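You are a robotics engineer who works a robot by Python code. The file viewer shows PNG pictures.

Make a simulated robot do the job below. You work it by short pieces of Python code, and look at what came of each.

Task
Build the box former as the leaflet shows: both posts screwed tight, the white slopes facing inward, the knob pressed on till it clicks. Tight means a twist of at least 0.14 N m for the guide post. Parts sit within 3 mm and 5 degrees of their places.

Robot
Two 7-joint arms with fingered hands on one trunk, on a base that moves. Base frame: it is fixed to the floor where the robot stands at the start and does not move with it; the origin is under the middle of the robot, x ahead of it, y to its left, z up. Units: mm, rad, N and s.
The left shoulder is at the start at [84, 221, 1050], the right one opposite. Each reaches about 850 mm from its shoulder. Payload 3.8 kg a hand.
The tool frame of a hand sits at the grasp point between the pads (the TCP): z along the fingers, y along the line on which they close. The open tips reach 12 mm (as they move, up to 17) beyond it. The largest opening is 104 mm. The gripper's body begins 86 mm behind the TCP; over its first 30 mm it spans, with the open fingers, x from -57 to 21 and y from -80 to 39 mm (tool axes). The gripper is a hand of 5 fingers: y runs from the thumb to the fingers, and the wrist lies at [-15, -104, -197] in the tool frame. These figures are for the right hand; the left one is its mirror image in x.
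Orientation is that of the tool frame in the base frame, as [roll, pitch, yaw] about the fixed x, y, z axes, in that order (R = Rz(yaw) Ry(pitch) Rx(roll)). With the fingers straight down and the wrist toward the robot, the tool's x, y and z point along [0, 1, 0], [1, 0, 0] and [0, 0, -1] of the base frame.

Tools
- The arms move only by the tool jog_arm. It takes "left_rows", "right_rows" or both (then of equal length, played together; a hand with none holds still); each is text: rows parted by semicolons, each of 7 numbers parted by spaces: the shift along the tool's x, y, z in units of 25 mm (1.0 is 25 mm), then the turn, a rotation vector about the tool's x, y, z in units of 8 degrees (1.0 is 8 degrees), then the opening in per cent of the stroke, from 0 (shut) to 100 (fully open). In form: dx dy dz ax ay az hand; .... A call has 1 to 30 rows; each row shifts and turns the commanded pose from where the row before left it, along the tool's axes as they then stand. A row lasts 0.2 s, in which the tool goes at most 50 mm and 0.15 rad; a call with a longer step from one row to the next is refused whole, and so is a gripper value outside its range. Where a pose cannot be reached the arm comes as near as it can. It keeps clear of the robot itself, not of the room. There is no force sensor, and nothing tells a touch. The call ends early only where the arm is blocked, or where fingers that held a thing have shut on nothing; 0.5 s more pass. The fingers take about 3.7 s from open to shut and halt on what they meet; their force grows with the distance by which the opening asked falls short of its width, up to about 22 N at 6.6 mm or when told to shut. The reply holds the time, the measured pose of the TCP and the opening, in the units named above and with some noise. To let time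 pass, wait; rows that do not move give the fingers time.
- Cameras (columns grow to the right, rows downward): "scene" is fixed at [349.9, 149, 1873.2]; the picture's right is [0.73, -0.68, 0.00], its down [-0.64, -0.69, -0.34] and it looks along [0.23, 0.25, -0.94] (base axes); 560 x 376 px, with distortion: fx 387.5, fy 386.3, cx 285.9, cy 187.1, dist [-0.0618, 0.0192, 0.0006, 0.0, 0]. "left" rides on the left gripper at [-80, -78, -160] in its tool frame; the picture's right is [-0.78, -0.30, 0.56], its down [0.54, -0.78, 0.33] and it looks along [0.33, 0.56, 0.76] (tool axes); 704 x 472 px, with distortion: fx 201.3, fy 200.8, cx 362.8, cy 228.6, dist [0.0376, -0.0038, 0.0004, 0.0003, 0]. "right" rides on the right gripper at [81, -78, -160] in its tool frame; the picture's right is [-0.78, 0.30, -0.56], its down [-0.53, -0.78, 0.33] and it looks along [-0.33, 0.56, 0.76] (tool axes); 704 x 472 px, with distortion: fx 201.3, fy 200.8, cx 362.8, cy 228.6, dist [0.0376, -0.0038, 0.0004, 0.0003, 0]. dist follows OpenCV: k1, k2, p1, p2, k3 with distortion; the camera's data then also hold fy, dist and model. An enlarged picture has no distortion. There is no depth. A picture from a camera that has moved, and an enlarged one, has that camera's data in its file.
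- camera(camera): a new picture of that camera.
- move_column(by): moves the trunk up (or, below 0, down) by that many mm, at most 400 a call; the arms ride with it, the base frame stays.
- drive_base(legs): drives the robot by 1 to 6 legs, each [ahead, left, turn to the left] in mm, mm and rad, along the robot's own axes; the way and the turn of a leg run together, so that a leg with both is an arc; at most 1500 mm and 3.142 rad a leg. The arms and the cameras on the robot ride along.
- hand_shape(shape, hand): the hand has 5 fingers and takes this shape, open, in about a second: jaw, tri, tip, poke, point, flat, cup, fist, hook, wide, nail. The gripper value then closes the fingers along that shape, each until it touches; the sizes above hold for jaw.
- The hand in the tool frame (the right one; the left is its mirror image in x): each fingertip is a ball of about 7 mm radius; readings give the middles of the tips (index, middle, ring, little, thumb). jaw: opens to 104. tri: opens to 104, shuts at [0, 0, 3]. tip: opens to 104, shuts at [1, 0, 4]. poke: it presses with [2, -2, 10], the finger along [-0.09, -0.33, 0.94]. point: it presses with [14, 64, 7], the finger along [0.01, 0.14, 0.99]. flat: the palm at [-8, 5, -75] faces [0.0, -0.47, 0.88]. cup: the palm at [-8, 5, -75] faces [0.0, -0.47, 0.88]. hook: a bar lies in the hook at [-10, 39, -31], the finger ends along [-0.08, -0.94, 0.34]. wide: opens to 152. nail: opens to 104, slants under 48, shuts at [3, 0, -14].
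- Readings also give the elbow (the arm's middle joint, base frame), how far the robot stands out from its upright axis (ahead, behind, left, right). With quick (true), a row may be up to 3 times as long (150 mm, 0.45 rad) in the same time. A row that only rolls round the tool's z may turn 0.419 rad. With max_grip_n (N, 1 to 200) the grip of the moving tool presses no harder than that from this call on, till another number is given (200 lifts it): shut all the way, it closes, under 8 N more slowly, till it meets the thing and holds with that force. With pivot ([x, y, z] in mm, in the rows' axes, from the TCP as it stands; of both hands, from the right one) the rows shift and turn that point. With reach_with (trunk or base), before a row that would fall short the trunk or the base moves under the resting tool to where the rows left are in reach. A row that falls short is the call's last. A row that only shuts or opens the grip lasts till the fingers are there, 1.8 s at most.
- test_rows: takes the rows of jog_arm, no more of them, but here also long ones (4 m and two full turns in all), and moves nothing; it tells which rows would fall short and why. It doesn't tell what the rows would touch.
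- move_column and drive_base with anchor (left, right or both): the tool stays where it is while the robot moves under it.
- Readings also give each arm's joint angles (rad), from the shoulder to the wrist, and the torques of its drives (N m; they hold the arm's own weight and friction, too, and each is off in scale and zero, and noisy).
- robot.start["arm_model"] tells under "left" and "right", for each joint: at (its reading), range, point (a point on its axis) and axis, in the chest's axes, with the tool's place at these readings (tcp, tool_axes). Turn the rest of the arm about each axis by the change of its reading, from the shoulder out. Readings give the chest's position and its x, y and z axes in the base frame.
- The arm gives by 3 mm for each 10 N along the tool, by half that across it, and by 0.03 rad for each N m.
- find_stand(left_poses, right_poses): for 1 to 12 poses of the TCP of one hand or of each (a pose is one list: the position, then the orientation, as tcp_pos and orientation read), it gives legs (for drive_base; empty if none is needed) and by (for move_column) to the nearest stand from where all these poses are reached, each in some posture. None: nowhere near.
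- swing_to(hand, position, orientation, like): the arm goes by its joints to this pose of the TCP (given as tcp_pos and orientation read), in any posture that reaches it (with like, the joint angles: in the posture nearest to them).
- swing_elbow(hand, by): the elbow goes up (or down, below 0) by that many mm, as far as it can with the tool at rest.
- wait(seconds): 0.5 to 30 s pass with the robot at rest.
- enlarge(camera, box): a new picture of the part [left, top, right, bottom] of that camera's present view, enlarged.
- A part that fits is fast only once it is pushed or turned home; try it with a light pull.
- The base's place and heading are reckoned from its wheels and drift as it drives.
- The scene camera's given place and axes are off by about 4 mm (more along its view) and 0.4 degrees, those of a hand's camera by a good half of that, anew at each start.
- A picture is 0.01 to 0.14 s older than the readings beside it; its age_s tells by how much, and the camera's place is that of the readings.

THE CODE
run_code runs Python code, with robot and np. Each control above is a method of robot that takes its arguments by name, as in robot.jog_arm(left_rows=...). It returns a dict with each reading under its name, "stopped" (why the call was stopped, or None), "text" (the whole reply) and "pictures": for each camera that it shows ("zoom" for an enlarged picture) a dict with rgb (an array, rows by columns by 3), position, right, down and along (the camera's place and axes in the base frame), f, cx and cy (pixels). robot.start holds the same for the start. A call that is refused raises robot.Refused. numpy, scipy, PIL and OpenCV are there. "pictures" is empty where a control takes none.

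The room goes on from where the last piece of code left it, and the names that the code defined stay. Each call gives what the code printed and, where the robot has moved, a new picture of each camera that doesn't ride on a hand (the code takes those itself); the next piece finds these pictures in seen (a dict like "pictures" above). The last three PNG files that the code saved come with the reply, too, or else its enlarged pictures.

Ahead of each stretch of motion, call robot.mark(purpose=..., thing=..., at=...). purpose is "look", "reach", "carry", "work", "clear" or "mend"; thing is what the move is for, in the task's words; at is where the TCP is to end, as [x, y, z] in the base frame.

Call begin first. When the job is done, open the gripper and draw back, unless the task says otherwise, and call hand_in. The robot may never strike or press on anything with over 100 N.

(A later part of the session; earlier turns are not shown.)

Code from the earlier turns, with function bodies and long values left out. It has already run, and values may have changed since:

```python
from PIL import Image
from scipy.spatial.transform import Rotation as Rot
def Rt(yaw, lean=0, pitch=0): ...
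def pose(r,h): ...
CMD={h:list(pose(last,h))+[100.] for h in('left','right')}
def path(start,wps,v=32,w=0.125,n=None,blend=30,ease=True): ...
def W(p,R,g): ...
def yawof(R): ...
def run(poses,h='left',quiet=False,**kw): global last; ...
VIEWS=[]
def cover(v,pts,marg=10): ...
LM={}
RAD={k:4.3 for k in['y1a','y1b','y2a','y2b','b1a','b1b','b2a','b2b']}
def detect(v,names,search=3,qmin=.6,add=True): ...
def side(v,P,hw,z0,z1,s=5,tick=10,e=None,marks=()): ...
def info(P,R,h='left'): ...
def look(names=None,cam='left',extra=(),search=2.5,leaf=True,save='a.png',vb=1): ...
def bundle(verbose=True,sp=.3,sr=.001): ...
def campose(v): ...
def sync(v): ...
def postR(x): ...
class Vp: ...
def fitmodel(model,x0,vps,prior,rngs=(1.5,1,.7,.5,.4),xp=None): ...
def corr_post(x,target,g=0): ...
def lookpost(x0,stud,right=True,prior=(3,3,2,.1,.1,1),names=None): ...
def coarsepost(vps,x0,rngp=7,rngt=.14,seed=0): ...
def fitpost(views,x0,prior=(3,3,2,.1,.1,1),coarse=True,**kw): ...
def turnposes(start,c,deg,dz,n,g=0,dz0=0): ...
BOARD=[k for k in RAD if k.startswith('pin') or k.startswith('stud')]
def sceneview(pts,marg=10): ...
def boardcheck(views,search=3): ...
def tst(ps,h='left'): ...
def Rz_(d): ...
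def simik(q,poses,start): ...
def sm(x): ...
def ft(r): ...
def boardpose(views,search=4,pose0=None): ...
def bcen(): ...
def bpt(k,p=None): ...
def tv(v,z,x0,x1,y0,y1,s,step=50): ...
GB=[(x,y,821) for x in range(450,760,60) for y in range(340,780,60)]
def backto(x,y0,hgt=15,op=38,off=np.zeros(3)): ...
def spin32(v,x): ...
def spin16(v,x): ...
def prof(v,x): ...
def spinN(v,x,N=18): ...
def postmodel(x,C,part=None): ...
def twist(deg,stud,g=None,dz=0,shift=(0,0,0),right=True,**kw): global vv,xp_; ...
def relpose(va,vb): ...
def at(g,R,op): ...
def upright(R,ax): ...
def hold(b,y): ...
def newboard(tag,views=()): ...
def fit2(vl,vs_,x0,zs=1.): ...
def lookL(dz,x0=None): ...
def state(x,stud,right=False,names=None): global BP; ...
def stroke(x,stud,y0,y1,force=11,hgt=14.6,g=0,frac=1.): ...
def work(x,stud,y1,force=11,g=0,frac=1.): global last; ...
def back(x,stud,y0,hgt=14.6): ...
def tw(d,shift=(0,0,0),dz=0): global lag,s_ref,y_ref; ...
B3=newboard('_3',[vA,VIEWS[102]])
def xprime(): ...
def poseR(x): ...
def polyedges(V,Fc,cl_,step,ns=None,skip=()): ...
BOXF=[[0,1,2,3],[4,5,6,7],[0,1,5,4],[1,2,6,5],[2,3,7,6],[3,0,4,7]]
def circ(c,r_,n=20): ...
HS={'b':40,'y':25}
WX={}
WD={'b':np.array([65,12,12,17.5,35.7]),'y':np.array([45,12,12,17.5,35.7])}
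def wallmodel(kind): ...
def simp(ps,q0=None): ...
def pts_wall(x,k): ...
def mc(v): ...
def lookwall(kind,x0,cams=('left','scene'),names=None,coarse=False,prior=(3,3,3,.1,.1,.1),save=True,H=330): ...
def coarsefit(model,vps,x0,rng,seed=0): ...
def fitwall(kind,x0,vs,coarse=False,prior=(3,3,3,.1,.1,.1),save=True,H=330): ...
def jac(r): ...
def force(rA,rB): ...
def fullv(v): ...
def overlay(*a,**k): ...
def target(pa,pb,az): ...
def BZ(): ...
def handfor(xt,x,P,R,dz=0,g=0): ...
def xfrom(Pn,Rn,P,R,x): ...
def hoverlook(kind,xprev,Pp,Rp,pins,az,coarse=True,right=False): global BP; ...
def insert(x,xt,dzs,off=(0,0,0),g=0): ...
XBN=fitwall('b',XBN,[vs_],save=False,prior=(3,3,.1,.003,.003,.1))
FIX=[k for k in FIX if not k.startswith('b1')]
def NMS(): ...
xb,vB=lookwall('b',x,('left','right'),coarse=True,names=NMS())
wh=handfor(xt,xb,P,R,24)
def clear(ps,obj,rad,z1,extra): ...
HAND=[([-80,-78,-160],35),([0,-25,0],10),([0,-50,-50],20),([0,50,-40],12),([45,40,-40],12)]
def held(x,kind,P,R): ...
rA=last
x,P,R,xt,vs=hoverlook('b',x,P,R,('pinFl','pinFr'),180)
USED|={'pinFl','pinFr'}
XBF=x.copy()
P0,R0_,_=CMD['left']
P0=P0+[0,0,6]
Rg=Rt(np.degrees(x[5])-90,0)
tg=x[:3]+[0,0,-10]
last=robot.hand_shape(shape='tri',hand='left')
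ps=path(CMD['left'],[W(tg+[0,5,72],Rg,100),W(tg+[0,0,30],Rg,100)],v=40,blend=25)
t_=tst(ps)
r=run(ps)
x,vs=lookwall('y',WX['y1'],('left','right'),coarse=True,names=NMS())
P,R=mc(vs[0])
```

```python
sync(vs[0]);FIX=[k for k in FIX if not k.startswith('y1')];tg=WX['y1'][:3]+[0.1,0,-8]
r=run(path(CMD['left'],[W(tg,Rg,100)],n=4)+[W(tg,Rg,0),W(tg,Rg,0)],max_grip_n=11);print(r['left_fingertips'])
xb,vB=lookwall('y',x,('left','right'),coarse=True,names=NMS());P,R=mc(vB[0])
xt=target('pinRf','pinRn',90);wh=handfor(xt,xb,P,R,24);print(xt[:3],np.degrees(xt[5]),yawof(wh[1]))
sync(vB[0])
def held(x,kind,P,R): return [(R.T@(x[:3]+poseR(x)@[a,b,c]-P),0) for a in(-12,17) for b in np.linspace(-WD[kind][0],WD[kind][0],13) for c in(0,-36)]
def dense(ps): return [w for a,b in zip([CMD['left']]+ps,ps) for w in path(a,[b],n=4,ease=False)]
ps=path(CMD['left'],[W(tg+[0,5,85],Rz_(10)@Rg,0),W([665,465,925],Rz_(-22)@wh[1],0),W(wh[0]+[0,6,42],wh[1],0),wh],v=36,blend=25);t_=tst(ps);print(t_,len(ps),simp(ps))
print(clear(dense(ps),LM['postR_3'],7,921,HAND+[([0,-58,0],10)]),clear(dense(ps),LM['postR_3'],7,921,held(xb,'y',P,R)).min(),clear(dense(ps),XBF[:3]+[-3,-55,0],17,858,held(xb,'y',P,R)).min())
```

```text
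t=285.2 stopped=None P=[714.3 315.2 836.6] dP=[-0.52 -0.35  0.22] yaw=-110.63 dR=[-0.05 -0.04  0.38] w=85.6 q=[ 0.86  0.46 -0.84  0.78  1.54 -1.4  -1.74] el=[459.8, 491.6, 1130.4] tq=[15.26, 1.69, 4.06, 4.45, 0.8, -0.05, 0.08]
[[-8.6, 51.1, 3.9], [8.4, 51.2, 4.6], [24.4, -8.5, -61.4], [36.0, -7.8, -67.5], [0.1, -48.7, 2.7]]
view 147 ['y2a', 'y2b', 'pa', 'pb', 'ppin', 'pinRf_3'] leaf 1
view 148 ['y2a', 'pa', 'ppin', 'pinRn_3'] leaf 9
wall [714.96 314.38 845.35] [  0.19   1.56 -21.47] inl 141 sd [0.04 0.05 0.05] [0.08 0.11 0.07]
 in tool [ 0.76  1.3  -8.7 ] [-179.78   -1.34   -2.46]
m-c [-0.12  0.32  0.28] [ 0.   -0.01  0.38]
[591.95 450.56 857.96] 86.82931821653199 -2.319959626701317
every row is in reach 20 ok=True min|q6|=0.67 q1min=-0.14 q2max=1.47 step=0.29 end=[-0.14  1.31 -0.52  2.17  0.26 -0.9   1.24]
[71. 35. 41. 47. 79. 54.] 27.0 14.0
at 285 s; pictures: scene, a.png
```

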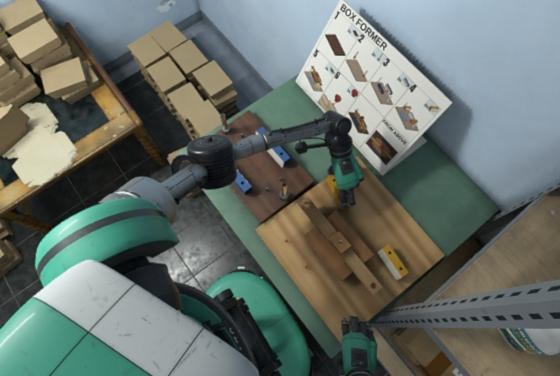

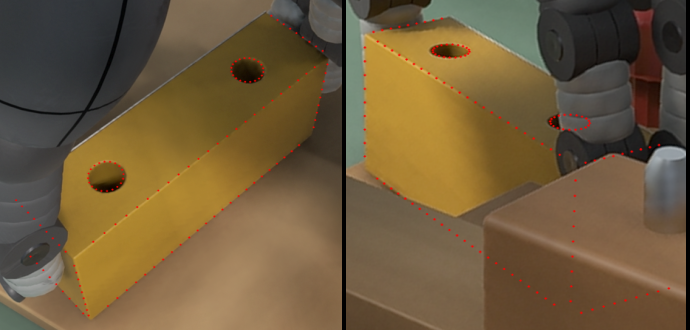

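```python
robot.mark(purpose='carry',thing='yellow wall',at=[float(a) for a in wh[0]-[0,0,24]]);r=run(ps);print(r['left_fingertips'])
x,P,R,xt,vs=hoverlook('y',xb,P,R,('pinRf','pinRn'),90,right=True)
```

```text
t=289.7 stopped=None P=[589.9 448.8 872.8] dP=[-0.77 -1.28 -0.45] yaw=-2.70 dR=[ 0.26 -0.3  -0.38] w=87.7 q=[-0.05  1.33 -0.62  2.16  0.25 -0.89  1.28] el=[296.1, 691.5, 1211.7] tq=[6.4, 8.26, 5.82, 3.84, -0.58, 0.36, 0.05]
[[-8.6, 51.1, 3.9], [8.4, 51.2, 4.6], [24.3, -5.5, -64.5], [37.5, -5.0, -71.7], [-0.1, -50.1, 3.0]]
view 149 ['pa', 'pinLn_3', 'postR_3'] leaf 13
m-c [ 0.04 -0.92 -0.14] [ 0.25 -0.25 -0.37]
view 151 ['y2a', 'pa', 'ppin'] leaf 14
board check {'pinLf_3': [-0.0, -0.1], 'pinLn_3': [0.0, -0.2], 'postL_3': [-0.1, -0.0]}
wall [591.71 449.13 881.69] [-0.44 -0.34 86.72] inl 155 sd [0.05 0.05 0.07] [0.1  0.1  0.07]
 in tool [ 0.29  1.07 -8.57] [179.98   0.92   2.35]
hole err [array([ 0.04, -1.2 , 23.48]), array([ 0.03, -1.29, 23.86])]
at 290 s; pictures: scene, a.png
```

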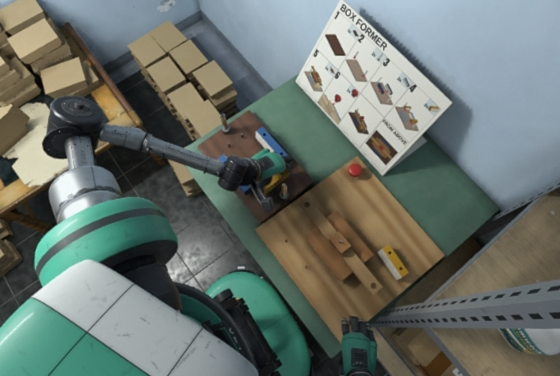

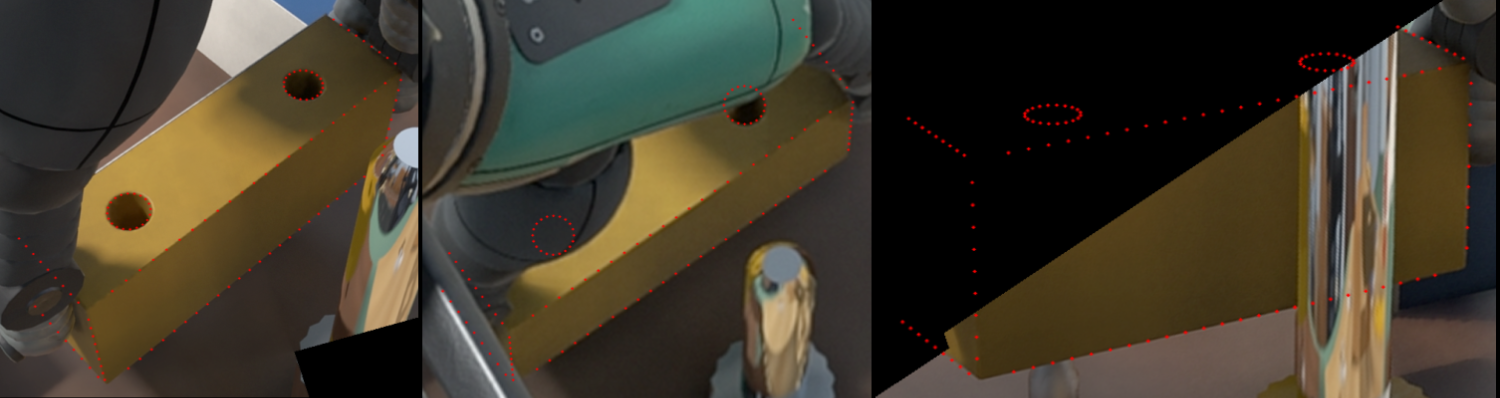

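```python
sync(vs[0]);ps=insert(x,xt,[22,19.5,15,9,3,-3,-6],(0,-.15,0));t_=tst(ps);print(t_,simp(ps));assert t_.startswith('every')
rA=last;r=run(ps,max_grip_n=14);force(rA,r)
x,P,R,xt,vs=hoverlook('y',x,P,R,('pinRf','pinRn'),90,right=True)
P0,R0_,_=CMD['left'];P0=P0+[0,0,5];x2=WX['y2'];Rg=Rt(np.degrees(x2[5])-270,-18);tg=x2[:3]+poseR(x2)@[1,0,-8];info(tg,Rg)
def plan_y2():
    ps=[W(P0,R0_,0),W(P0,R0_,100)];return ps+path(ps[-1],[W(P0+[0,0,112],R0_,100),W([650,290,960],Rt(-42,-10),100),W(tg+[0,8,85],Rg,100),W(tg+[0,0,32],Rg,100)],v=40,blend=25)
ps=plan_y2();print(tst(ps)[:100],len(ps),simp(ps),clear(dense(ps),LM['postR_3'],7,921,HAND+[([0,-60,3],10),([-8,60,3],8)]),clear(dense(ps),LM['ppin'],30,901,HAND+[([0,-60,3],10)]))
```

```text
every row is in reach ok=True min|q6|=0.86 q1min=-0.06 q2max=1.34 step=0.02 end=[-0.06  1.26 -0.65  2.09  0.2  -0.86  1.26]
t=291.4 stopped=None P=[592.3 450.2 848.5] dP=[ 1.41 -0.21  5.05] yaw=-2.51 dR=[-0.3  -0.25  0.07] w=86.9 q=[-0.05  1.27 -0.64  2.09  0.21 -0.85  1.26] el=[289.2, 684.7, 1192.6] tq=[3.35, 6.78, 2.8, 2.92, 0.09, 0.23, 0.02]
dtau [-3.05 -1.48 -3.02 -0.92  0.67 -0.13 -0.03] Jz [ 0.35  0.09  0.34  0.2  -0.07  0.04  0.01] Fz on hand 8.4 F [0.5  1.31 8.23]
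view 152 ['pa', 'pinLn_3', 'postR_3'] leaf 13
m-c [ 0.88 -0.16  5.31] [-0.22 -0.27  0.14]
view 154 ['y2a', 'pa', 'ppin'] leaf 14
board check {'pinLf_3': [-0.0, -0.2], 'pinLn_3': [0.0, -0.2], 'postL_3': [-0.1, -0.0]}
wall [592.28 450.73 858.19] [ 0.11 -0.05 86.83] inl 180 sd [0.05 0.05 0.06] [0.09 0.09 0.07]
 in tool [ 0.72  0.53 -9.42] [-179.6    -1.13   -1.93]
hole err [array([0.25, 0.21, 0.27]), array([0.25, 0.21, 0.17])]
[679.67  65.96 836.28] -101 [-20. 124.] 0.7 80.0 [ 0.6   0.08 -0.71  1.12  0.89 -0.99 -1.26] [ 409.  394. 1065.]
every row is in reach 23 ok=True min|q6|=0.85 q1min=-0.06 q2max=1.56 step=0.21 end=[ 0.82  0.27 -1.1   1.22  1.16 -0.85 -1.04] [80. 29. 41. 48. 79. 31. 56.] [ 60.  39.  63.  89. 113.  34.]
at 291 s; pictures: scene, a.png
```

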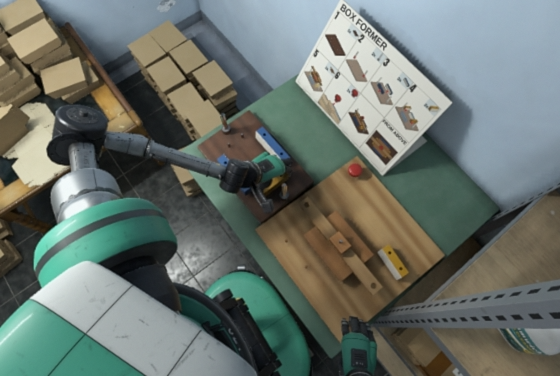

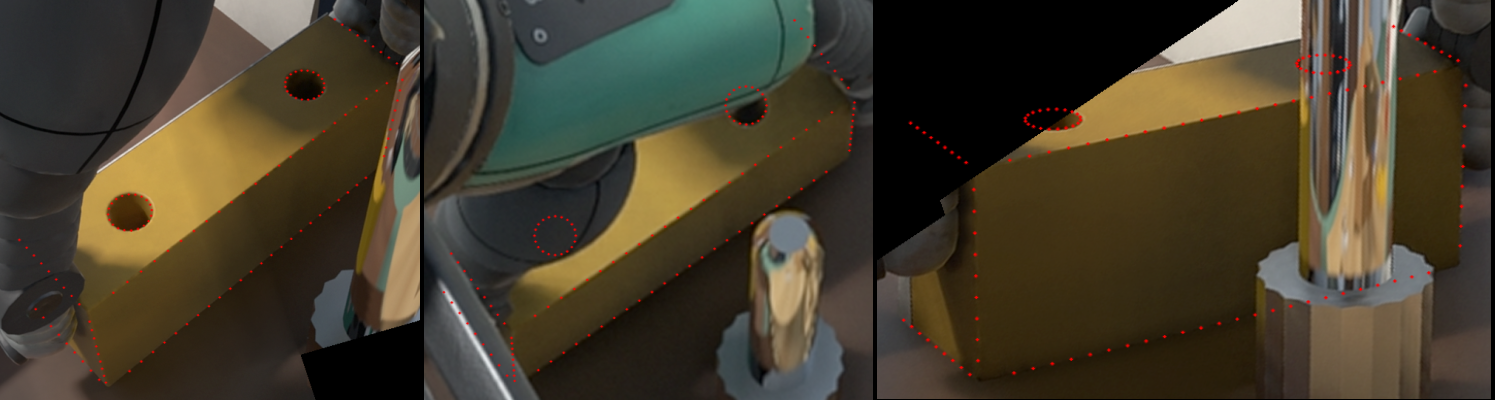

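```python
USED|={'pinRf','pinRn'};XYR=x.copy()
robot.mark(purpose='clear',thing='yellow wall',at=[float(a) for a in P0+[0,0,110]]);run(ps[:2],quiet=True)
robot.mark(purpose='reach',thing='yellow wall',at=[float(a) for a in tg]);r=run(ps[2:]);print(r['left_fingertips'])
x,vs=lookwall('y',WX['y2'],('left','right'),coarse=True,names=NMS());P,R=mc(vs[0]);print(x-WX['y2'])
vs_=sceneview([bpt(k) for k in BOARD]+[LM['postL_3'],LM['postR_3']]);out,_=detect(vs_,NMS(),3,add=False);print({k:(f['P']-LM[k])[:2].round(1).tolist() for k,f in out.items()})
```

```text
t=297.9 stopped=None P=[681.4  66.3 867.9] dP=[ 1.73  0.34 -0.38] yaw=-100.95 dR=[0.   0.18 0.35] w=102.7 q=[ 0.82  0.27 -1.09  1.21  1.17 -0.86 -1.05] el=[455.8, 434.1, 1107.7] tq=[13.8, -1.84, 4.88, 5.56, 0.26, 0.83, 0.14]
[[-9.7, 59.7, 3.2], [9.4, 58.9, 4.6], [24.8, -7.2, -55.3], [36.4, -8.5, -62.2], [0.1, -60.1, 1.9]]
view 155 ['y2a', 'y2b', 'pb'] leaf 0
view 156 ['y2a', 'pa', 'ppin'] leaf 11
wall [681.02  65.57 844.9 ] [  0.21   0.84 168.65] inl 142 sd [0.09 0.05 0.08] [0.1 0.2 0.1]
 in tool [-7.75  0.93 21.78] [ -0.57 162.87   0.02]
m-c [ 2.19  0.51 -0.28] [-0.28  0.09  0.34]
[ 0.37 -0.2   0.62  0.    0.01 -0.  ]
{'pinLf_3': [-0.0, -0.1], 'pinLn_3': [0.0, -0.2], 'postL_3': [-0.1, -0.0]}
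at 298 s; pictures: scene, a.png
```

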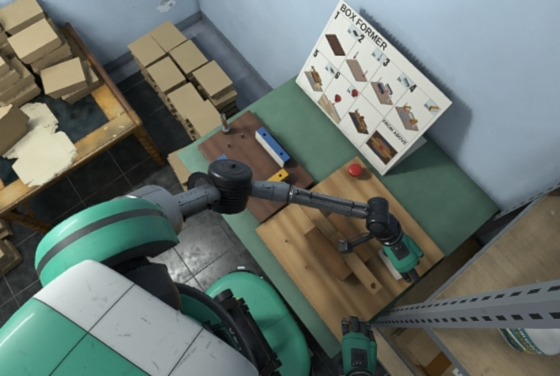

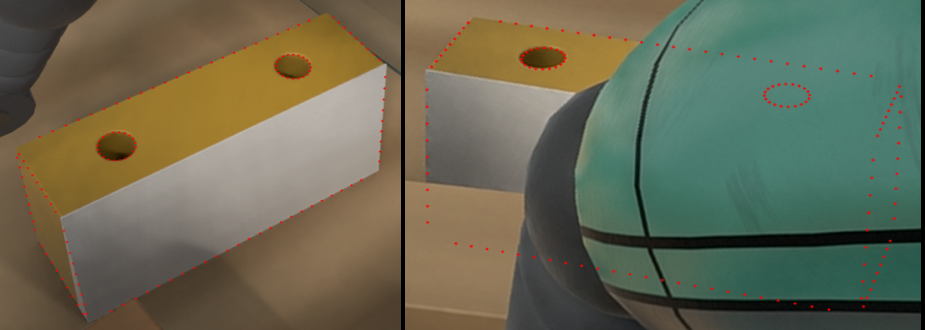

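```python
sync(vs[0]);FIX=[k for k in FIX if not k.startswith('y2')];tg=tg+[0.2,.3,-1]
r=run(path(CMD['left'],[W(tg,Rg,100)],n=4)+[W(tg,Rg,0),W(tg,Rg,0)],max_grip_n=11);print(r['left_fingertips']);assert 80<r['left_width']<92 and abs(r['left_tcp_pos'][2]-tg[2])<3
xb,vB=lookwall('y',x,('left','right'),coarse=True,names=NMS());P,R=mc(vB[0])
xt=target('pinLf','pinLn',-90);wh=handfor(xt,xb,P,R,24);print(xt[:3],np.degrees(xt[5]),yawof(wh[1]));sync(vB[0])
ps=path(CMD['left'],[W(tg+[3,20,95],Rz_(4)@Rg,0),W([690,400,945],Rz_(-42)@wh[1],0),W(wh[0]+[2,-8,48],wh[1],0),wh],v=40,blend=30);t_=tst(ps);print(t_,len(ps),simp(ps))
H2=HAND+[([0,-58,0],10),([37,-8,-60],7),([38,8,-45],7),([50,0,-95],9)]
cl_=[clear(dense(ps),LM[k],7,922,H2+held(xb,'y',P,R)).min() for k in('postR_3','postL_3')]+[clear(dense(ps),LM['ppin'],30,901,H2+held(xb,'y',P,R)).min(),clear([handfor(xt,xb,P,R,0)],LM['postL_3'],7,922,H2).min()];print(cl_)
assert t_.startswith('every') and min(cl_)>6
robot.mark(purpose='carry',thing='yellow wall',at=[float(a) for a in wh[0]-[0,0,24]]);r=run(ps);print(r['left_fingertips'])
x,P,R,xt,vs=hoverlook('y',xb,P,R,('pinLf','pinLn'),-90)
```

```text
t=300.7 stopped=None P=[679.5  65.6 836.1] dP=[-0.37 -0.66  0.82] yaw=-101.43 dR=[-0.05  0.19 -0.13] w=82.3 q=[ 0.79  0.23 -1.09  1.11  1.19 -0.81 -1.14] el=[447.5, 420.8, 1099.8] tq=[14.42, -2.58, 5.02, 5.63, 0.41, 0.76, 0.09]
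[[-9.2, 50.1, 3.2], [9.0, 49.8, 4.2], [24.0, -6.0, -62.5], [36.0, -6.8, -68.0], [0.2, -50.1, 3.4]]
view 158 ['pb'] leaf 0
view 159 ['ppin'] leaf 6
wall [680.82  64.97 845.57] [ -0.42  -0.78 168.53] inl 127 sd [0.1  0.06 0.07] [0.11 0.25 0.13]
 in tool [ 3.81  0.41 -8.81] [ -0.13 161.36   0.99]
m-c [ 0.12 -0.75  0.74] [-0.24  0.2  -0.18]
[601.54 631.39 858.18] -93.04784465721855 -3.0710419388170105
every row is in reach 20 ok=True min|q6|=0.68 q1min=0.04 q2max=1.77 step=0.24 end=[ 0.04  1.67 -0.86  1.99  0.14 -0.68  1.4 ]
[np.float64(48.0), np.float64(13.0), np.float64(31.0), np.float64(13.0)]
t=305.3 stopped=None P=[600.6 631.3 875.8] dP=[-0.61  0.69  3.19] yaw=-3.09 dR=[ 0.35  0.32 -0.02] w=81.5 q=[ 0.05  1.67 -0.87  1.99  0.16 -0.68  1.37] el=[298.8, 706.2, 1306.7] tq=[5.62, 11.93, 5.55, 1.14, -0.6, -0.26, 0.1]
[[-9.6, 49.0, 3.5], [9.0, 49.8, 4.2], [25.0, -4.4, -65.0], [37.1, -6.0, -71.1], [0.2, -51.1, 3.0]]
view 160 [] leaf 6
m-c [-0.61  0.78  3.28] [ 0.43  0.23 -0.02]
board check {}
wall [600.54 632.5  885.23] [  0.04  -0.28 -93.07] inl 137 sd [0.06 0.13 0.11] [0.12 0.21 0.1 ]
 in tool [ 4.09 -0.04 -8.47] [ -0.07 160.67   0.57]
hole err [array([-0.99,  0.92, 27.06]), array([-0.99,  0.94, 27.03])]
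at 305 s; pictures: scene, a.png
```

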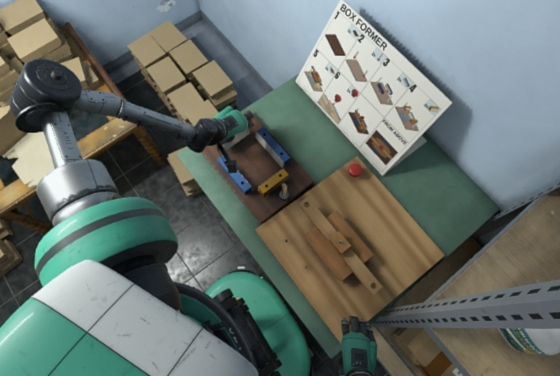

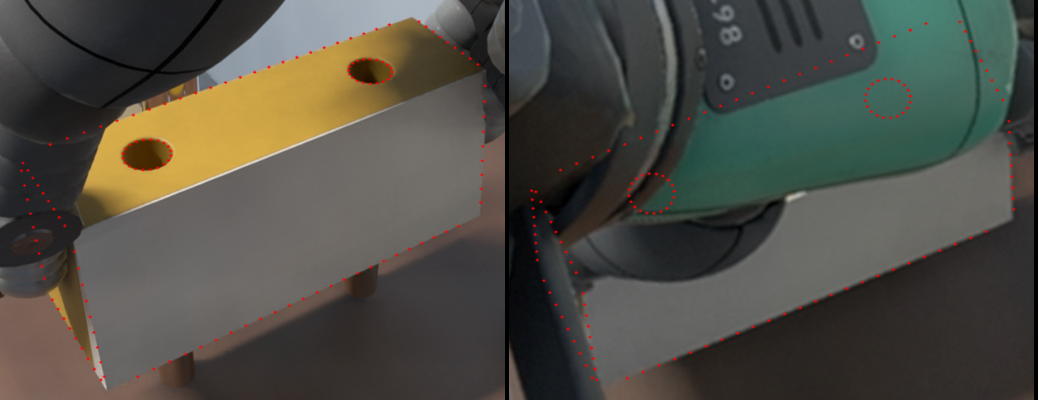

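```python
WH=[]
for nm,X,k in(('BN',XBN,'b'),('BF',XBF,'b'),('YR',XYR,'y')):
    for s,t in((1,'p'),(-1,'m')):
        n_=nm+t+'_3';LM[n_]=X[:3]+poseR(X)@[0,s*HS[k],0];RAD[n_]=4.35;WH.append(n_)
for i in(149,152,154,156,157):print(i,list(detect(VIEWS[i],[k for k in WH if i>152 or k[0]=='B'],2)[0]))
bundle(0)
for v in vs:
    cover(v,[LM[k] for k in WH]+[bpt('pinLf')-[0,0,15],bpt('pinLn')-[0,0,15]]);out,_=detect(v,WH,3);print(v['cam'],{k:(f['P']-LM[k])[:2].round(1).tolist() for k,f in out.items()})
B3+=WH;bundle();P,R=mc(vs[0]);x=fitwall('y',x,vs,save=False);xt=target('pinLf','pinLn',-90)
print('hole err',[(x[:3]+poseR(x)@[0,s*25,-35.7]-(xt[:3]+poseR(xt)@[0,s*25,-35.7])).round(2) for s in(1,-1)],LM['pinLf_3']-bpt('pinLf'),LM['pinLn_3']-bpt('pinLn'))
Image.fromarray(np.hstack([side(vs[0],bpt(k),12,812,845,8,4) for k in('pinLn','pinLf')])).save('a.png')
```

```text
149 ['BNp_3', 'BNm_3', 'BFp_3']
152 ['BNp_3', 'BNm_3']
154 []
156 []
157 ['BFp_3', 'BFm_3', 'YRm_3']
left {'BNp_3': [0.1, -0.4], 'BNm_3': [0.2, -0.3], 'BFp_3': [-0.2, -0.1], 'BFm_3': [0.7, -0.3], 'YRp_3': [-0.5, 0.4], 'YRm_3': [-0.6, 0.2]}
scene {'BNm_3': [0.0, -0.2], 'BFp_3': [-0.0, 0.0], 'BFm_3': [0.4, -0.0], 'YRp_3': [-0.5, 0.3], 'YRm_3': [-0.4, 0.1]}
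median 0.32 bad [] left [ 0.36  0.05 -0.71  0.48  1.55 -5.56] tip [ 0.12  1.73 -0.48] d [-0.69 -0.    0.54 -0.02  0.56 -0.98]
m-c [-0.74  0.94  3.63] [ 0.41  0.29 -0.05]
wall [600.35 632.44 885.78] [ -0.17  -0.51 -93.  ] inl 132 sd [0.06 0.12 0.1 ] [0.11 0.21 0.1 ]
 in tool [ 3.95 -0.11 -8.73] [  0.04 160.46   0.81]
hole err [array([-1.33,  0.76, 27.55]), array([-1.34,  0.71, 27.7 ])] [ 0.08  0.22 -0.01] [0.1  0.22 0.03]
at 305 s; pictures: a.png
```

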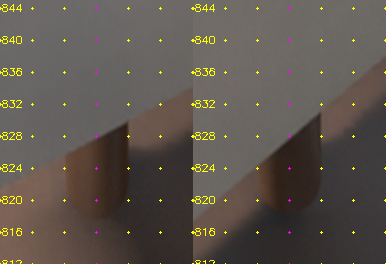

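```python
sync(vs[0]);ps=insert(x,xt,[24,20,15,9,3,-3,-6],(0,0,0));t_=tst(ps);print(t_,simp(ps));assert t_.startswith('every')
rA=last;r=run(ps,max_grip_n=14);force(rA,r)
x,P,R,xt,vs=hoverlook('y',x,P,R,('pinLf','pinLn'),-90);XYL=x.copy()
# plunger: origin on the bar's top midway between the holes, y along the bar
PDm=np.array([153,17,12, 25,17,24, 77,57,-12, 71,51,-56.,36])
def plmodel(x,C):
    bl,bw,bt_,kl,kw,kh,tl,tw_,zt,ll,lw,zb,zp=x[6:] if len(x)>6 else PDm;R=poseR(x);c=R.T@(C-x[:3]);p=[];t=[];v=[]
    def box(w1,l1,z1,w2,l2,z2,nl,nw,nh,skip=()):
        V=[(-w1,-l1,z1),(-w1,l1,z1),(w1,l1,z1),(w1,-l1,z1),(-w2,-l2,z2),(-w2,l2,z2),(w2,l2,z2),(w2,-l2,z2)]
        a,b,d=polyedges(V,BOXF,c,4,lambda a,b:nl if (a,b) in[(0,1),(2,3),(4,5),(6,7)] else nh if b-a==4 else nw,skip);p.extend(a);t.extend(b);v.extend(d)
    box(bw,bl,0,bw,bl,-bt_,40,8,3);box(kw,kl,kh,kw,kl,0,8,6,4);box(tw_,tl,zt,lw,ll,zb,20,16,6)
    for cc,rr,n in(((0,137,0),7.7,40),((0,-137,0),7.7,40),((0,0,zp),2.5,16)):a,b,d=circ(cc,rr,n);p+=a;t+=b;v+=d
    return np.vstack(p)@R.T+x[:3],np.vstack(t)@R.T,np.concatenate(v)
a,b=LM['pa'],LM['pb'];d=a-b;XP=np.r_[(a+b)/2,0,0,np.arctan2(d[1],d[0])-np.pi/2];print(XP[:3],np.degrees(XP[5]),np.linalg.norm(d),LM['ppin']-XP[:3],np.linalg.norm(LM['postL_3']-LM['postR_3']))
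vps=[Vp(VIEWS[i],XP[:3]-[0,0,15],175,4) for i in(0,1,2,4,3)]
xx,n,sd=fitmodel(plmodel,np.r_[XP,PDm],vps,[.05]*3+[1e-4]*3+[4]*13,rngs=(3,2,1.5,1,.7,.5));print(xx[6:],n);Image.fromarray(overlay(plmodel,xx,vps[1:4],420)).save('b.png')
```

```text
every row is in reach ok=True min|q6|=0.70 q1min=0.04 q2max=1.66 step=0.02 end=[ 0.04  1.56 -0.88  1.91  0.08 -0.7   1.37]
t=307.1 stopped=None P=[601.5 629.8 846.6] dP=[-0.21 -0.79  3.99] yaw=-2.92 dR=[ 0.03 -0.45  0.26] w=82.7 q=[ 0.04  1.56 -0.87  1.92  0.08 -0.7   1.37] el=[298.7, 706.7, 1274.0] tq=[2.66, 8.97, 2.78, 1.63, 0.05, 0.51, 0.13]
dtau [-2.96 -2.96 -2.77  0.49  0.65  0.77  0.03] Jz [ 0.33  0.27  0.33  0.02 -0.07 -0.04 -0.  ] Fz on hand 9.3 F [0.15 1.13 8.74]
view 162 ['BNp_3', 'BNm_3', 'BFp_3', 'BFm_3', 'YRp_3', 'YRm_3'] leaf 5
m-c [ 0.93 -0.8   4.93] [ 0.08 -0.57  0.19]
board check {'postL_3': [-0.1, -0.0], 'BNm_3': [-0.0, -0.1], 'BFp_3': [-0.0, -0.0], 'BFm_3': [0.1, 0.0], 'YRp_3': [0.1, 0.0], 'YRm_3': [0.0, -0.0]}
wall [602.2  631.56 858.24] [  0.09  -0.15 -93.07] inl 111 sd [0.06 0.13 0.1 ] [0.12 0.22 0.11]
 in tool [ 5.25 -0.32 -9.49] [ -0.37 160.18   1.41]
hole err [array([0.7 , 0.06, 0.12]), array([0.7 , 0.08, 0.04])]
[597.73 199.   865.14] -5.18116110508636 273.99159598261366 [ 0.04 -0.07 36.23] 273.9509793513529
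[153.8   16.98  11.51  24.41  16.45  22.94  77.83  57.98 -12.24  72.11  51.54 -55.55  36.28] 984
at 307 s; pictures: scene, a.png, b.png
```

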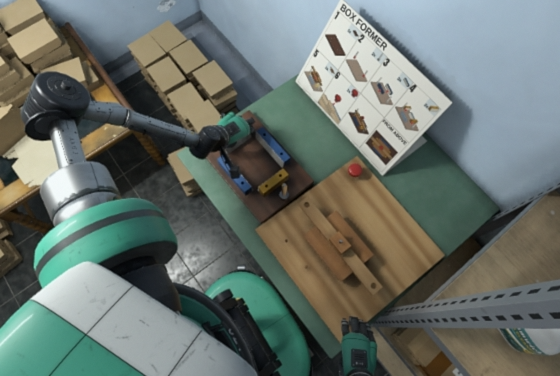

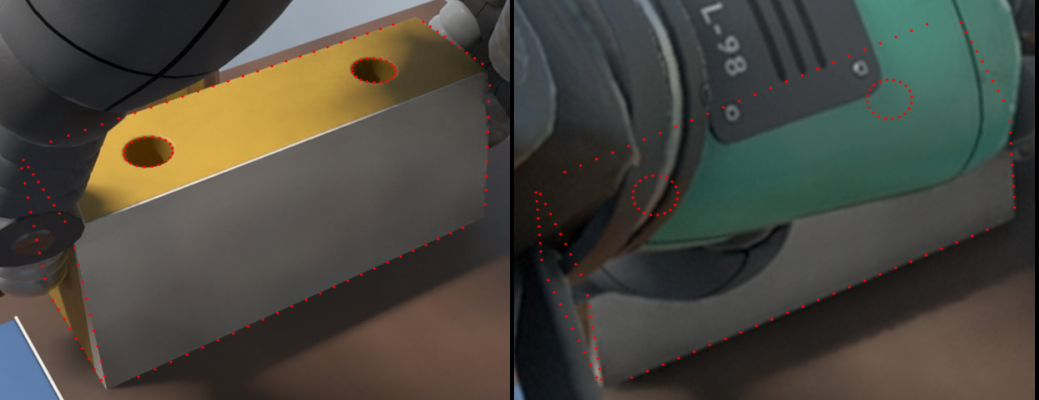

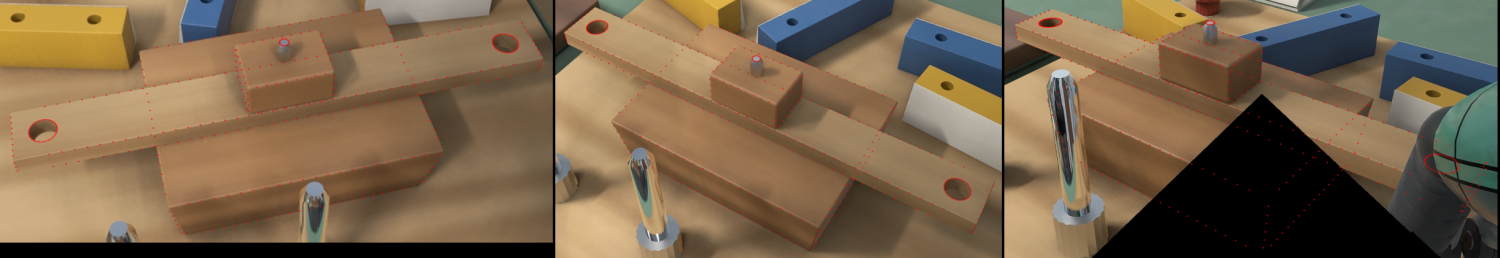

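```python
PDm=xx[6:].copy();USED|={'pinLf','pinLn'};P0,R0_,_=CMD['left'];P0=P0+[0,0,5]
Rg=Rt(np.degrees(XP[5]),0);tg=XP[:3]+[0,0,12]
ps=[W(P0,R0_,0),W(P0,R0_,100)];ps+=path(ps[-1],[W(P0+[0,-4,55],R0_,100),W([615,450,962],Rt(-4,-6),70),W([610,330,962],Rg,60),W(tg+[0,0,75],Rg,54),W(tg+[0,0,38],Rg,54)],v=40,blend=25)
t_=tst(ps);cl_=[clear(dense(ps),LM[k],7,922,H2+[([0,-40,3],10),([0,40,3],10),([0,0,3],10)]).min() for k in('postR_3','postL_3')];print(t_[:150],len(ps),simp(ps),cl_)
assert t_.startswith('every') and min(cl_)>8
robot.mark(purpose='clear',thing='yellow wall',at=[float(a) for a in P0+[0,0,55]]);run(ps[:2],quiet=True)
robot.mark(purpose='reach',thing='plunger',at=[float(a) for a in tg]);r=run(ps[2:]);print(r['left_fingertips'])
def pts_pl(x): return [x[:3]+poseR(x)@p for p in [(0,b,0) for b in np.linspace(-150,150,11)]+[(a,b,c) for a in(-55,55) for b in(-75,-25,25,75) for c in(-12,-55)]+[(0,0,36)]]
def lookpl(x0,cams=('left','scene','right'),coarse=True,extra=(),rng=(4,4,3,.05,.08,.06)):
    pts=pts_pl(x0)+list(extra);vs=[sceneview(pts+[LM[k] for k in NMS()]) if c=='scene' else look(NMS(),cam=c,extra=pts,save=None,vb=0) for c in cams]
    vps=[Vp(v,x0[:3]-[0,0,15],200 if v['cam']=='left' else 165,4) for v in vs];x1=coarsefit(plmodel,vps,x0,rng) if coarse else x0
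    x,n,sd=fitmodel(plmodel,x1,vps,(3,3,3,.1,.1,.1),rngs=(1.5,1,.7,.5),xp=x0);P,R=mc(vs[0]);print('plunger',x[:3],np.degrees(x[3:]),'inl',n,'in tool',R.T@(x[:3]-P),np.degrees(Rot.from_matrix(R.T@poseR(x)).as_rotvec()))
    Image.fromarray(overlay(plmodel,x,vps,450)).save('a.png');return x,vs,P,R
x,vs,P,R=lookpl(XP,('left','right'));print(x-XP)
vs_=sceneview(GB+[LM['postL_3'],LM['postR_3']]);VS_W=vs_;out,_=detect(vs_,[k for k in NMS() if '_' in k],3);print({k:(f['P']-LM[k])[:2].round(1).tolist() for k,f in out.items()})
Image.fromarray(tv(vs_,857.6,470,720,360,720,2)).save('b.png')
```

```text
every row is in reach 18 ok=True min|q6|=0.70 q1min=0.04 q2max=1.75 step=0.14 end=[ 0.48  0.56 -1.    2.04  0.1  -1.5   1.15] [np.float64(28.0), np.float64(14.0)]
t=313.9 stopped=None P=[598.  199.  913.8] dP=[ 0.27 -0.   -1.34] yaw=-4.97 dR=[ 0.09 -0.27  0.21] w=56.7 q=[ 0.49  0.57 -1.02  2.03  0.1  -1.5   1.16] el=[383.7, 529.8, 1074.1] tq=[8.96, -0.28, 4.17, 5.71, -0.84, 0.49, 0.12]
[[-7.7, 34.7, 4.1], [8.7, 35.3, 4.3], [24.6, -6.5, -55.3], [36.1, -7.8, -61.1], [-0.2, -35.9, 3.1]]
view 164 ['pa', 'pb', 'ppin', 'BNp_3', 'BNm_3', 'YRp_3'] leaf 12
view 165 ['pa', 'ppin'] leaf 7
m-c [ 0.15 -0.5   0.73] [ 0.14 -0.41  0.22]
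plunger [597.73 198.96 865.01] [ 0.05 -0.14 -5.17] inl 403 in tool [ 0.29 -0.54 50.86] [-126.99 -127.45   -0.43]
[ 0.   -0.04 -0.13  0.   -0.    0.  ]
{'postL_3': [-0.1, 0.0], 'BNp_3': [-0.0, -0.2], 'BNm_3': [-0.0, -0.1], 'BFp_3': [-0.0, 0.0], 'BFm_3': [-0.0, 0.0], 'YRp_3': [-0.0, -0.0], 'YRm_3': [-0.0, 0.0]}
at 314 s; pictures: scene, a.png, b.png
```

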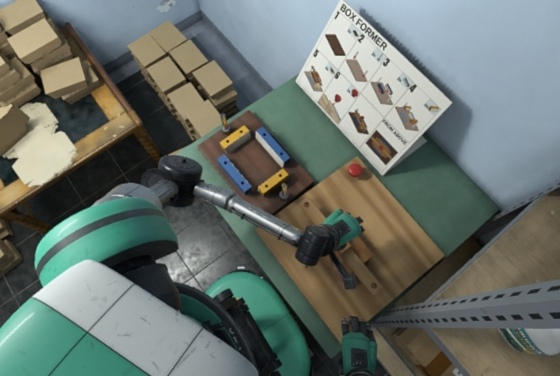

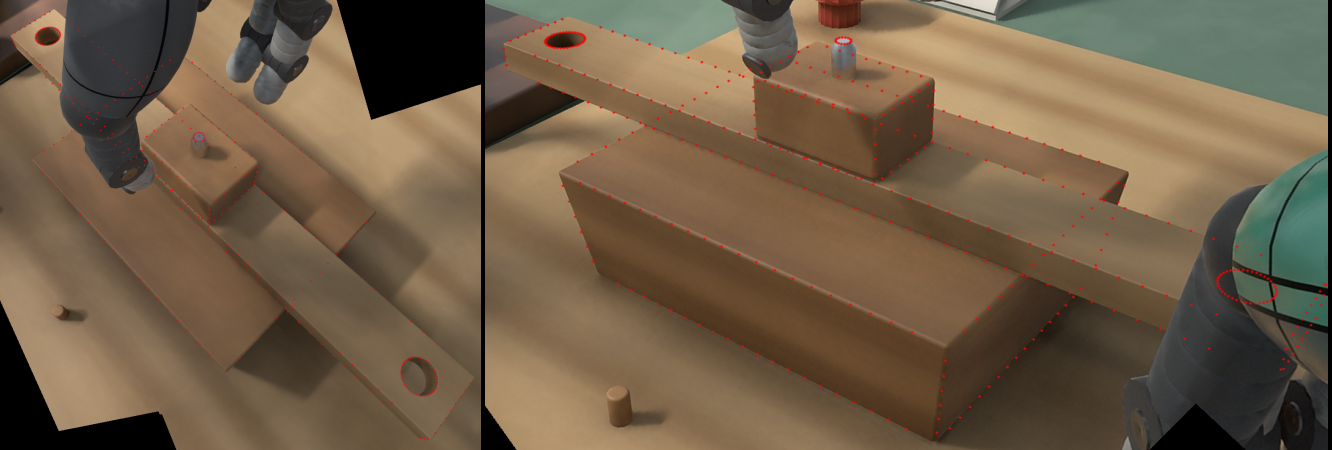

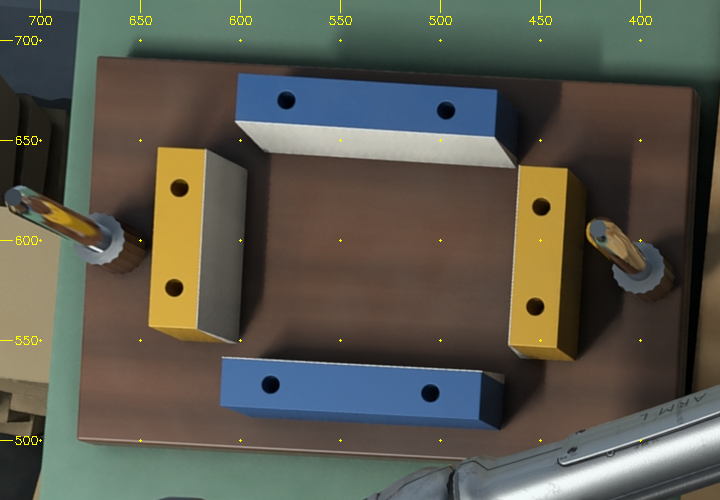

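```python
for s,t in((1,'p'),(-1,'m')):
    n_='YL'+t+'_3';LM[n_]=XYL[:3]+poseR(XYL)@[0,s*25,0];RAD[n_]=4.35;B3.append(n_);o,_=detect(VS_W,[n_],2);LM[n_]=o[n_]['P']
sync(vs[0]);FIX=[]
r=run(path(CMD['left'],[W(tg,Rg,44)],n=4)+[W(tg,Rg,0),W(tg,Rg,0)],max_grip_n=19);print(r['left_fingertips']);assert 25<r['left_width']<36 and abs(r['left_tcp_pos'][2]-tg[2])<3;rA=r
a,b=LM['postL_3'],LM['postR_3'];d=a-b;XT=np.r_[((a+b)/2)[:2],BZ()+56,0,0,np.arctan2(d[1],d[0])-np.pi/2];print(XT[:3],np.degrees(XT[5]),a,b)
robot.mark(purpose='carry',thing='plunger',at=[float(a) for a in XT[:3]+[0,0,12]])
r=run([W(tg+[0,0,z],Rg,0) for z in(6,18,30)]);print(r['left_fingertips']);force(rA,r)
xb,vB,P,R=lookpl(XP+[0,0,26,0,0,0],('left','right'))
```

```text
t=317.0 stopped=None P=[598.1 199.7 877.3] dP=[0.37 0.7  0.16] yaw=-5.37 dR=[-0.1   0.16 -0.19] w=27.4 q=[ 0.45  0.56 -1.04  1.95  0.06 -1.4   1.18] el=[375.2, 529.6, 1071.5] tq=[9.33, 0.0, 4.7, 6.04, -0.75, 0.4, 0.04]
[[-8.2, 21.0, 4.5], [9.3, 20.8, 3.6], [24.0, -7.0, -63.4], [35.5, -7.0, -68.1], [-0.2, -22.5, 3.0]]
[596.8  541.09 878.43] -3.066726140536809 [604.13 677.88 922.55] [589.47 404.3  922.51]
t=318.0 stopped=None P=[597.6 199.8 906. ] dP=[-0.13  0.8  -1.14] yaw=-5.37 dR=[-0.09  0.27 -0.19] w=26.8 q=[ 0.49  0.58 -1.02  2.02  0.11 -1.47  1.16] el=[381.0, 533.9, 1074.5] tq=[11.83, -0.85, 6.4, 7.7, -1.33, 0.59, 0.12]
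[[-8.2, 21.0, 4.5], [9.0, 20.2, 4.0], [25.4, -3.6, -65.8], [36.9, -4.9, -71.4], [-0.2, -22.5, 3.0]]
dtau [ 2.5  -0.85  1.7   1.66 -0.58  0.19  0.08] Jz [ 0.4  -0.14  0.28  0.3  -0.09  0.05  0.01] Fz on hand -6.1 F [-0.42  0.14 -5.73]
view 167 ['BNm_3', 'YRp_3'] leaf 13
view 168 [] leaf 6
m-c [ 0.23  0.33 -0.73] [-0.13  0.1  -0.25]
plunger [597.28 199.9  894.33] [ 0.12  0.24 -5.36] inl 307 in tool [ 0.53 -0.71 12.07] [-127.16 -126.99    0.12]
at 318 s; pictures: scene, a.png
```

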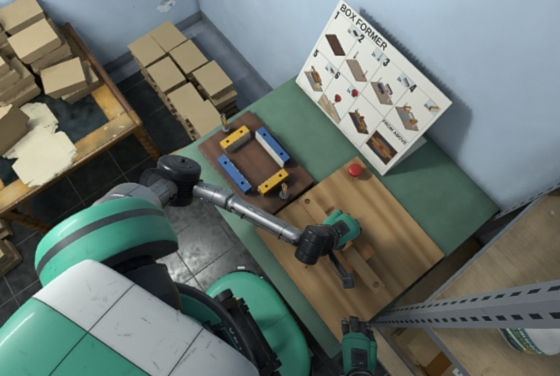

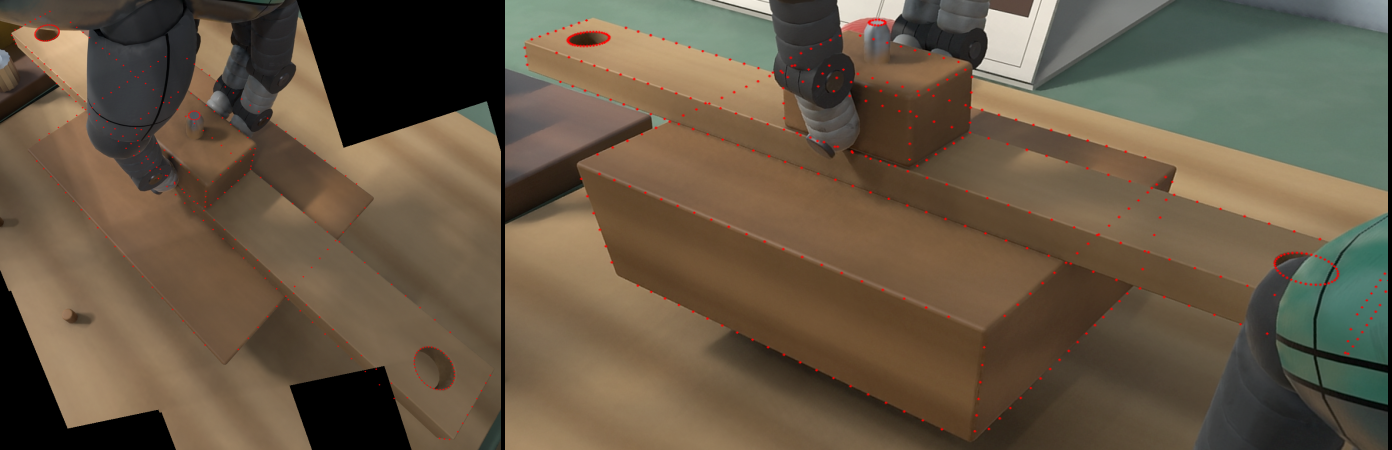

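```python
sync(vB[0]);wh=handfor(XT,xb,P,R,61.5)
ps=path(CMD['left'],[W([602,215,1008],Rg,0),W([612,400,1010],wh[1],0),W([wh[0][0],wh[0][1],1010],wh[1],0),wh],v=32,blend=28);t_=tst(ps);print(t_[:200],len(ps),simp(ps))
PP=[(R.T@(xb[:3]+poseR(xb)@p-P),0) for p in [(0,b,-12) for b in np.linspace(-154,154,45)]+[(a,b,-56) for a in(-20,-10,0,10) for b in np.linspace(-78,78,25)]]
print([clear(dense(ps[:-2]),LM[k],7,922.5,PP).min() for k in('postR_3','postL_3')]);assert t_.startswith('every')
r=run(ps);print(r['left_fingertips'])
def plcheck(xe):
    x,vs,P,R=lookpl(xe,('left','scene'));print('hole err',[(x[:3]+poseR(x)@[0,s*137,-12]-LM[k]).round(2) for s,k in((1,'postL_3'),(-1,'postR_3'))],'above seat',(x[2]-XT[2]).round(2))
    out,_=detect(vs[1],NMS(),3,add=False);print({k:(f['P']-LM[k])[:2].round(1).tolist() for k,f in out.items()});return x,vs,P,R
x,vs,P,R=plcheck(xfrom(*pose(r,'left'),P,R,xb))
```

```text
every row is in reach 18 ok=True min|q6|=0.46 q1min=0.12 q2max=2.04 step=0.24 end=[ 0.21  1.87 -0.87  2.21  0.52 -0.49  1.39]
[np.float64(19.0), np.float64(36.0)]
t=322.6 stopped=None P=[595.5 540.9 952.8] dP=[-1.96  0.33  0.79] yaw=-3.08 dR=[-0.03  0.    0.06] w=26.5 q=[ 0.22  1.87 -0.88  2.21  0.52 -0.49  1.38] el=[285.0, 699.7, 1364.6] tq=[7.54, 11.56, 7.34, 0.67, -0.57, 0.38, 0.15]
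[[-8.2, 21.0, 4.5], [9.0, 20.2, 4.0], [25.4, -3.6, -65.8], [36.9, -4.9, -71.4], [-0.2, -22.5, 3.0]]
view 169 ['BNp_3', 'BNm_3', 'YRp_3'] leaf 13
m-c [-0.97 -0.08  0.1 ] [ 0.07 -0.03  0.14]
plunger [596.17 540.89 939.57] [ 0.56  0.74 -2.59] inl 320 in tool [ 0.42 -0.38 12.54] [-126.9 -126.    -0.2]
hole err [array([-1.9 , -0.01,  6.39]), array([ 0.33, -0.14,  3.77])] above seat 61.14
{'BNp_3': [-0.0, -0.1], 'BNm_3': [-0.0, -0.1], 'YRp_3': [0.1, -0.0]}
at 323 s; pictures: scene, a.png
```

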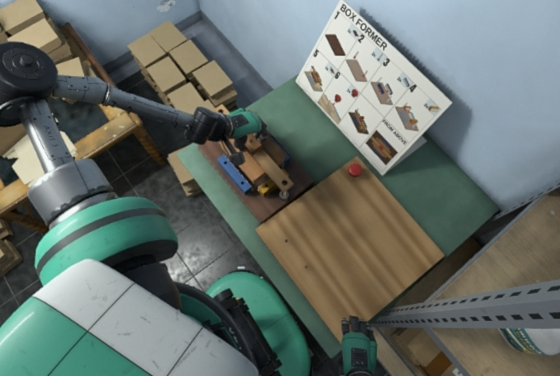

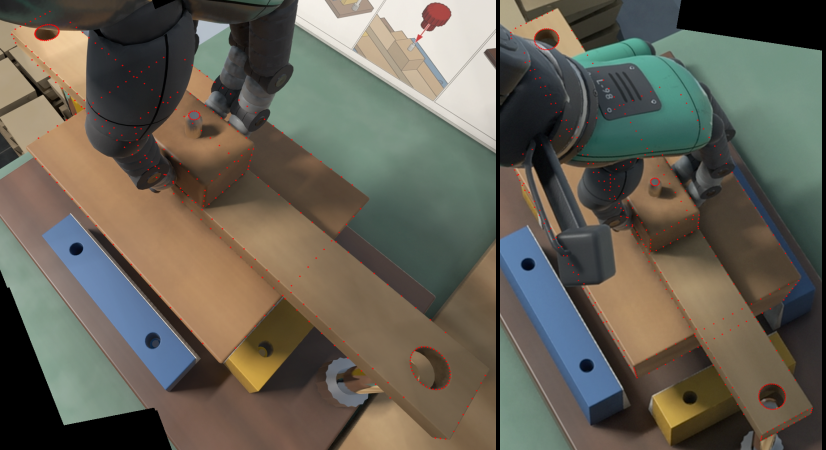

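```python
sync(vs[0]);ps=insert(x,XT,[59,55,49,42,34,24,14,6,1,-3]);t_=tst(ps);print(t_,simp(ps));assert t_.startswith('every')
rA=last;r=run(ps[:4]);force(rA,r)
assert abs(r['left_tcp_pos'][2]-CMD['left'][0][2])<2.2 and r['left_joint torques'][0]>rA['left_joint torques'][0]-2.5
x,vs,P,R=plcheck(xfrom(*pose(r,'left'),P,R,x))
assert x[2]-XT[2]<45 and abs(np.degrees(x[3]))<1
r=run(ps[4:]);force(rA,r);x,vs,P,R=plcheck(XT.copy())
```

```text
every row is in reach ok=True min|q6|=0.47 q1min=0.23 q2max=1.87 step=0.03 end=[ 0.23  1.68 -0.99  2.08  0.27 -0.49  1.48]
t=323.9 stopped=None P=[596.1 540.1 933.5] dP=[-0.86 -0.72  0.52] yaw=-3.47 dR=[-0.24  0.1  -0.  ] w=26.5 q=[ 0.24  1.81 -0.93  2.17  0.43 -0.47  1.42] el=[287.7, 699.5, 1347.8] tq=[6.46, 11.66, 7.51, 0.83, -0.51, 0.45, 0.08]
dtau [-1.08  0.1   0.17  0.16  0.06  0.07 -0.07] Jz [ 0.34  0.18  0.34  0.02 -0.04  0.03  0.01] Fz on hand 1.3 F [ 1.22 -0.35  0.01]
view 171 ['postR_3', 'BNp_3', 'BNm_3', 'YRp_3'] leaf 13
m-c [ 0.15 -0.3   0.5 ] [-0.14  0.05  0.03]
plunger [596.84 540.66 920.97] [-0.36 -0.07 -3.07] inl 364 in tool [ 0.32 -0.48 12.5 ] [-127.03 -126.2    -0.33]
hole err [array([  0.08,  -0.5 , -14.43]), array([  0.03,  -0.51, -12.67])] above seat 42.54
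{'postL_3': [0.0, 0.1], 'postR_3': [0.1, -0.2], 'BNp_3': [-0.1, -0.1], 'BNm_3': [-0.0, -0.0], 'YRp_3': [0.1, -0.1]}
t=325.4 stopped=None P=[597.  540.7 890.6] dP=[ 0.04 -0.12  2.62] yaw=-3.47 dR=[-0.19 -0.02 -0.  ] w=26.4 q=[ 0.23  1.68 -0.98  2.08  0.29 -0.48  1.47] el=[293.0, 708.0, 1309.0] tq=[5.89, 10.9, 5.36, 1.69, -0.43, 0.34, 0.06]
dtau [-1.65 -0.66 -1.98  1.02  0.14 -0.04 -0.09] Jz [ 0.34  0.18  0.34  0.06 -0.04  0.03  0.01] Fz on hand 4.9 F [3.45 0.17 1.3 ]
view 173 ['postR_3', 'BNp_3', 'BNm_3', 'BFp_3', 'YRp_3', 'YLm_3'] leaf 10
m-c [ 0.57 -0.34  2.34] [-0.09 -0.05 -0.03]
plunger [597.23 540.53 878.19] [-0.02  0.06 -3.16] inl 264 in tool [ 0.21 -0.5  12.12] [-126.75 -125.98   -0.26]
hole err [array([  0.67,  -0.55, -56.41]), array([  0.19,  -0.56, -56.23])] above seat -0.24
{'postL_3': [-0.1, -0.0], 'postR_3': [0.1, -0.1], 'BNp_3': [-0.0, -0.1], 'BNm_3': [-0.0, -0.0], 'BFp_3': [0.1, 0.0], 'YRp_3': [-0.0, -0.0], 'YRm_3': [0.1, -0.0]}
at 325 s; pictures: scene, a.png
```

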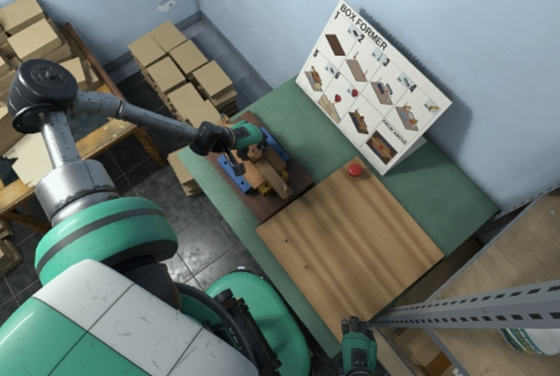

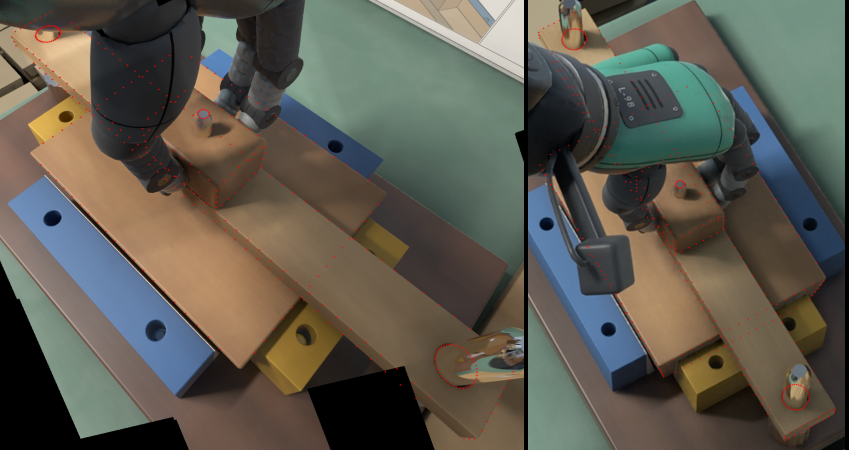

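```python
XPL=x.copy();LM['ppin_3']=x[:3]+poseR(x)@[0,0,36.25];RAD['ppin_3']=2.5;B3.append('ppin_3')
for v in vs:print(list(detect(v,['ppin_3'],2)[0]))
K=LM['knob'].copy();kp=[K,K-[0,0,30]]
for v in vs:cover(v,kp,25)
vr=look(NMS(),cam='right',extra=kp,save=None,vb=0);cover(vr,kp,25);print(LM['ppin_3'],K)
Image.fromarray(np.hstack([side(v,K,30,790,870,6,5) for v in(vr,VIEWS[2],vs[0])]+[tv(vs[1],838,K[0]-40,K[0]+40,K[1]-30,K[1]+30,6,10)[:480]])).save('a.png')
```

```text
['ppin_3']
['ppin_3']
view 175 [] leaf 14
[597.26 540.62 914.43] [792.86 321.09 841.77]
at 325 s; pictures: a.png
```

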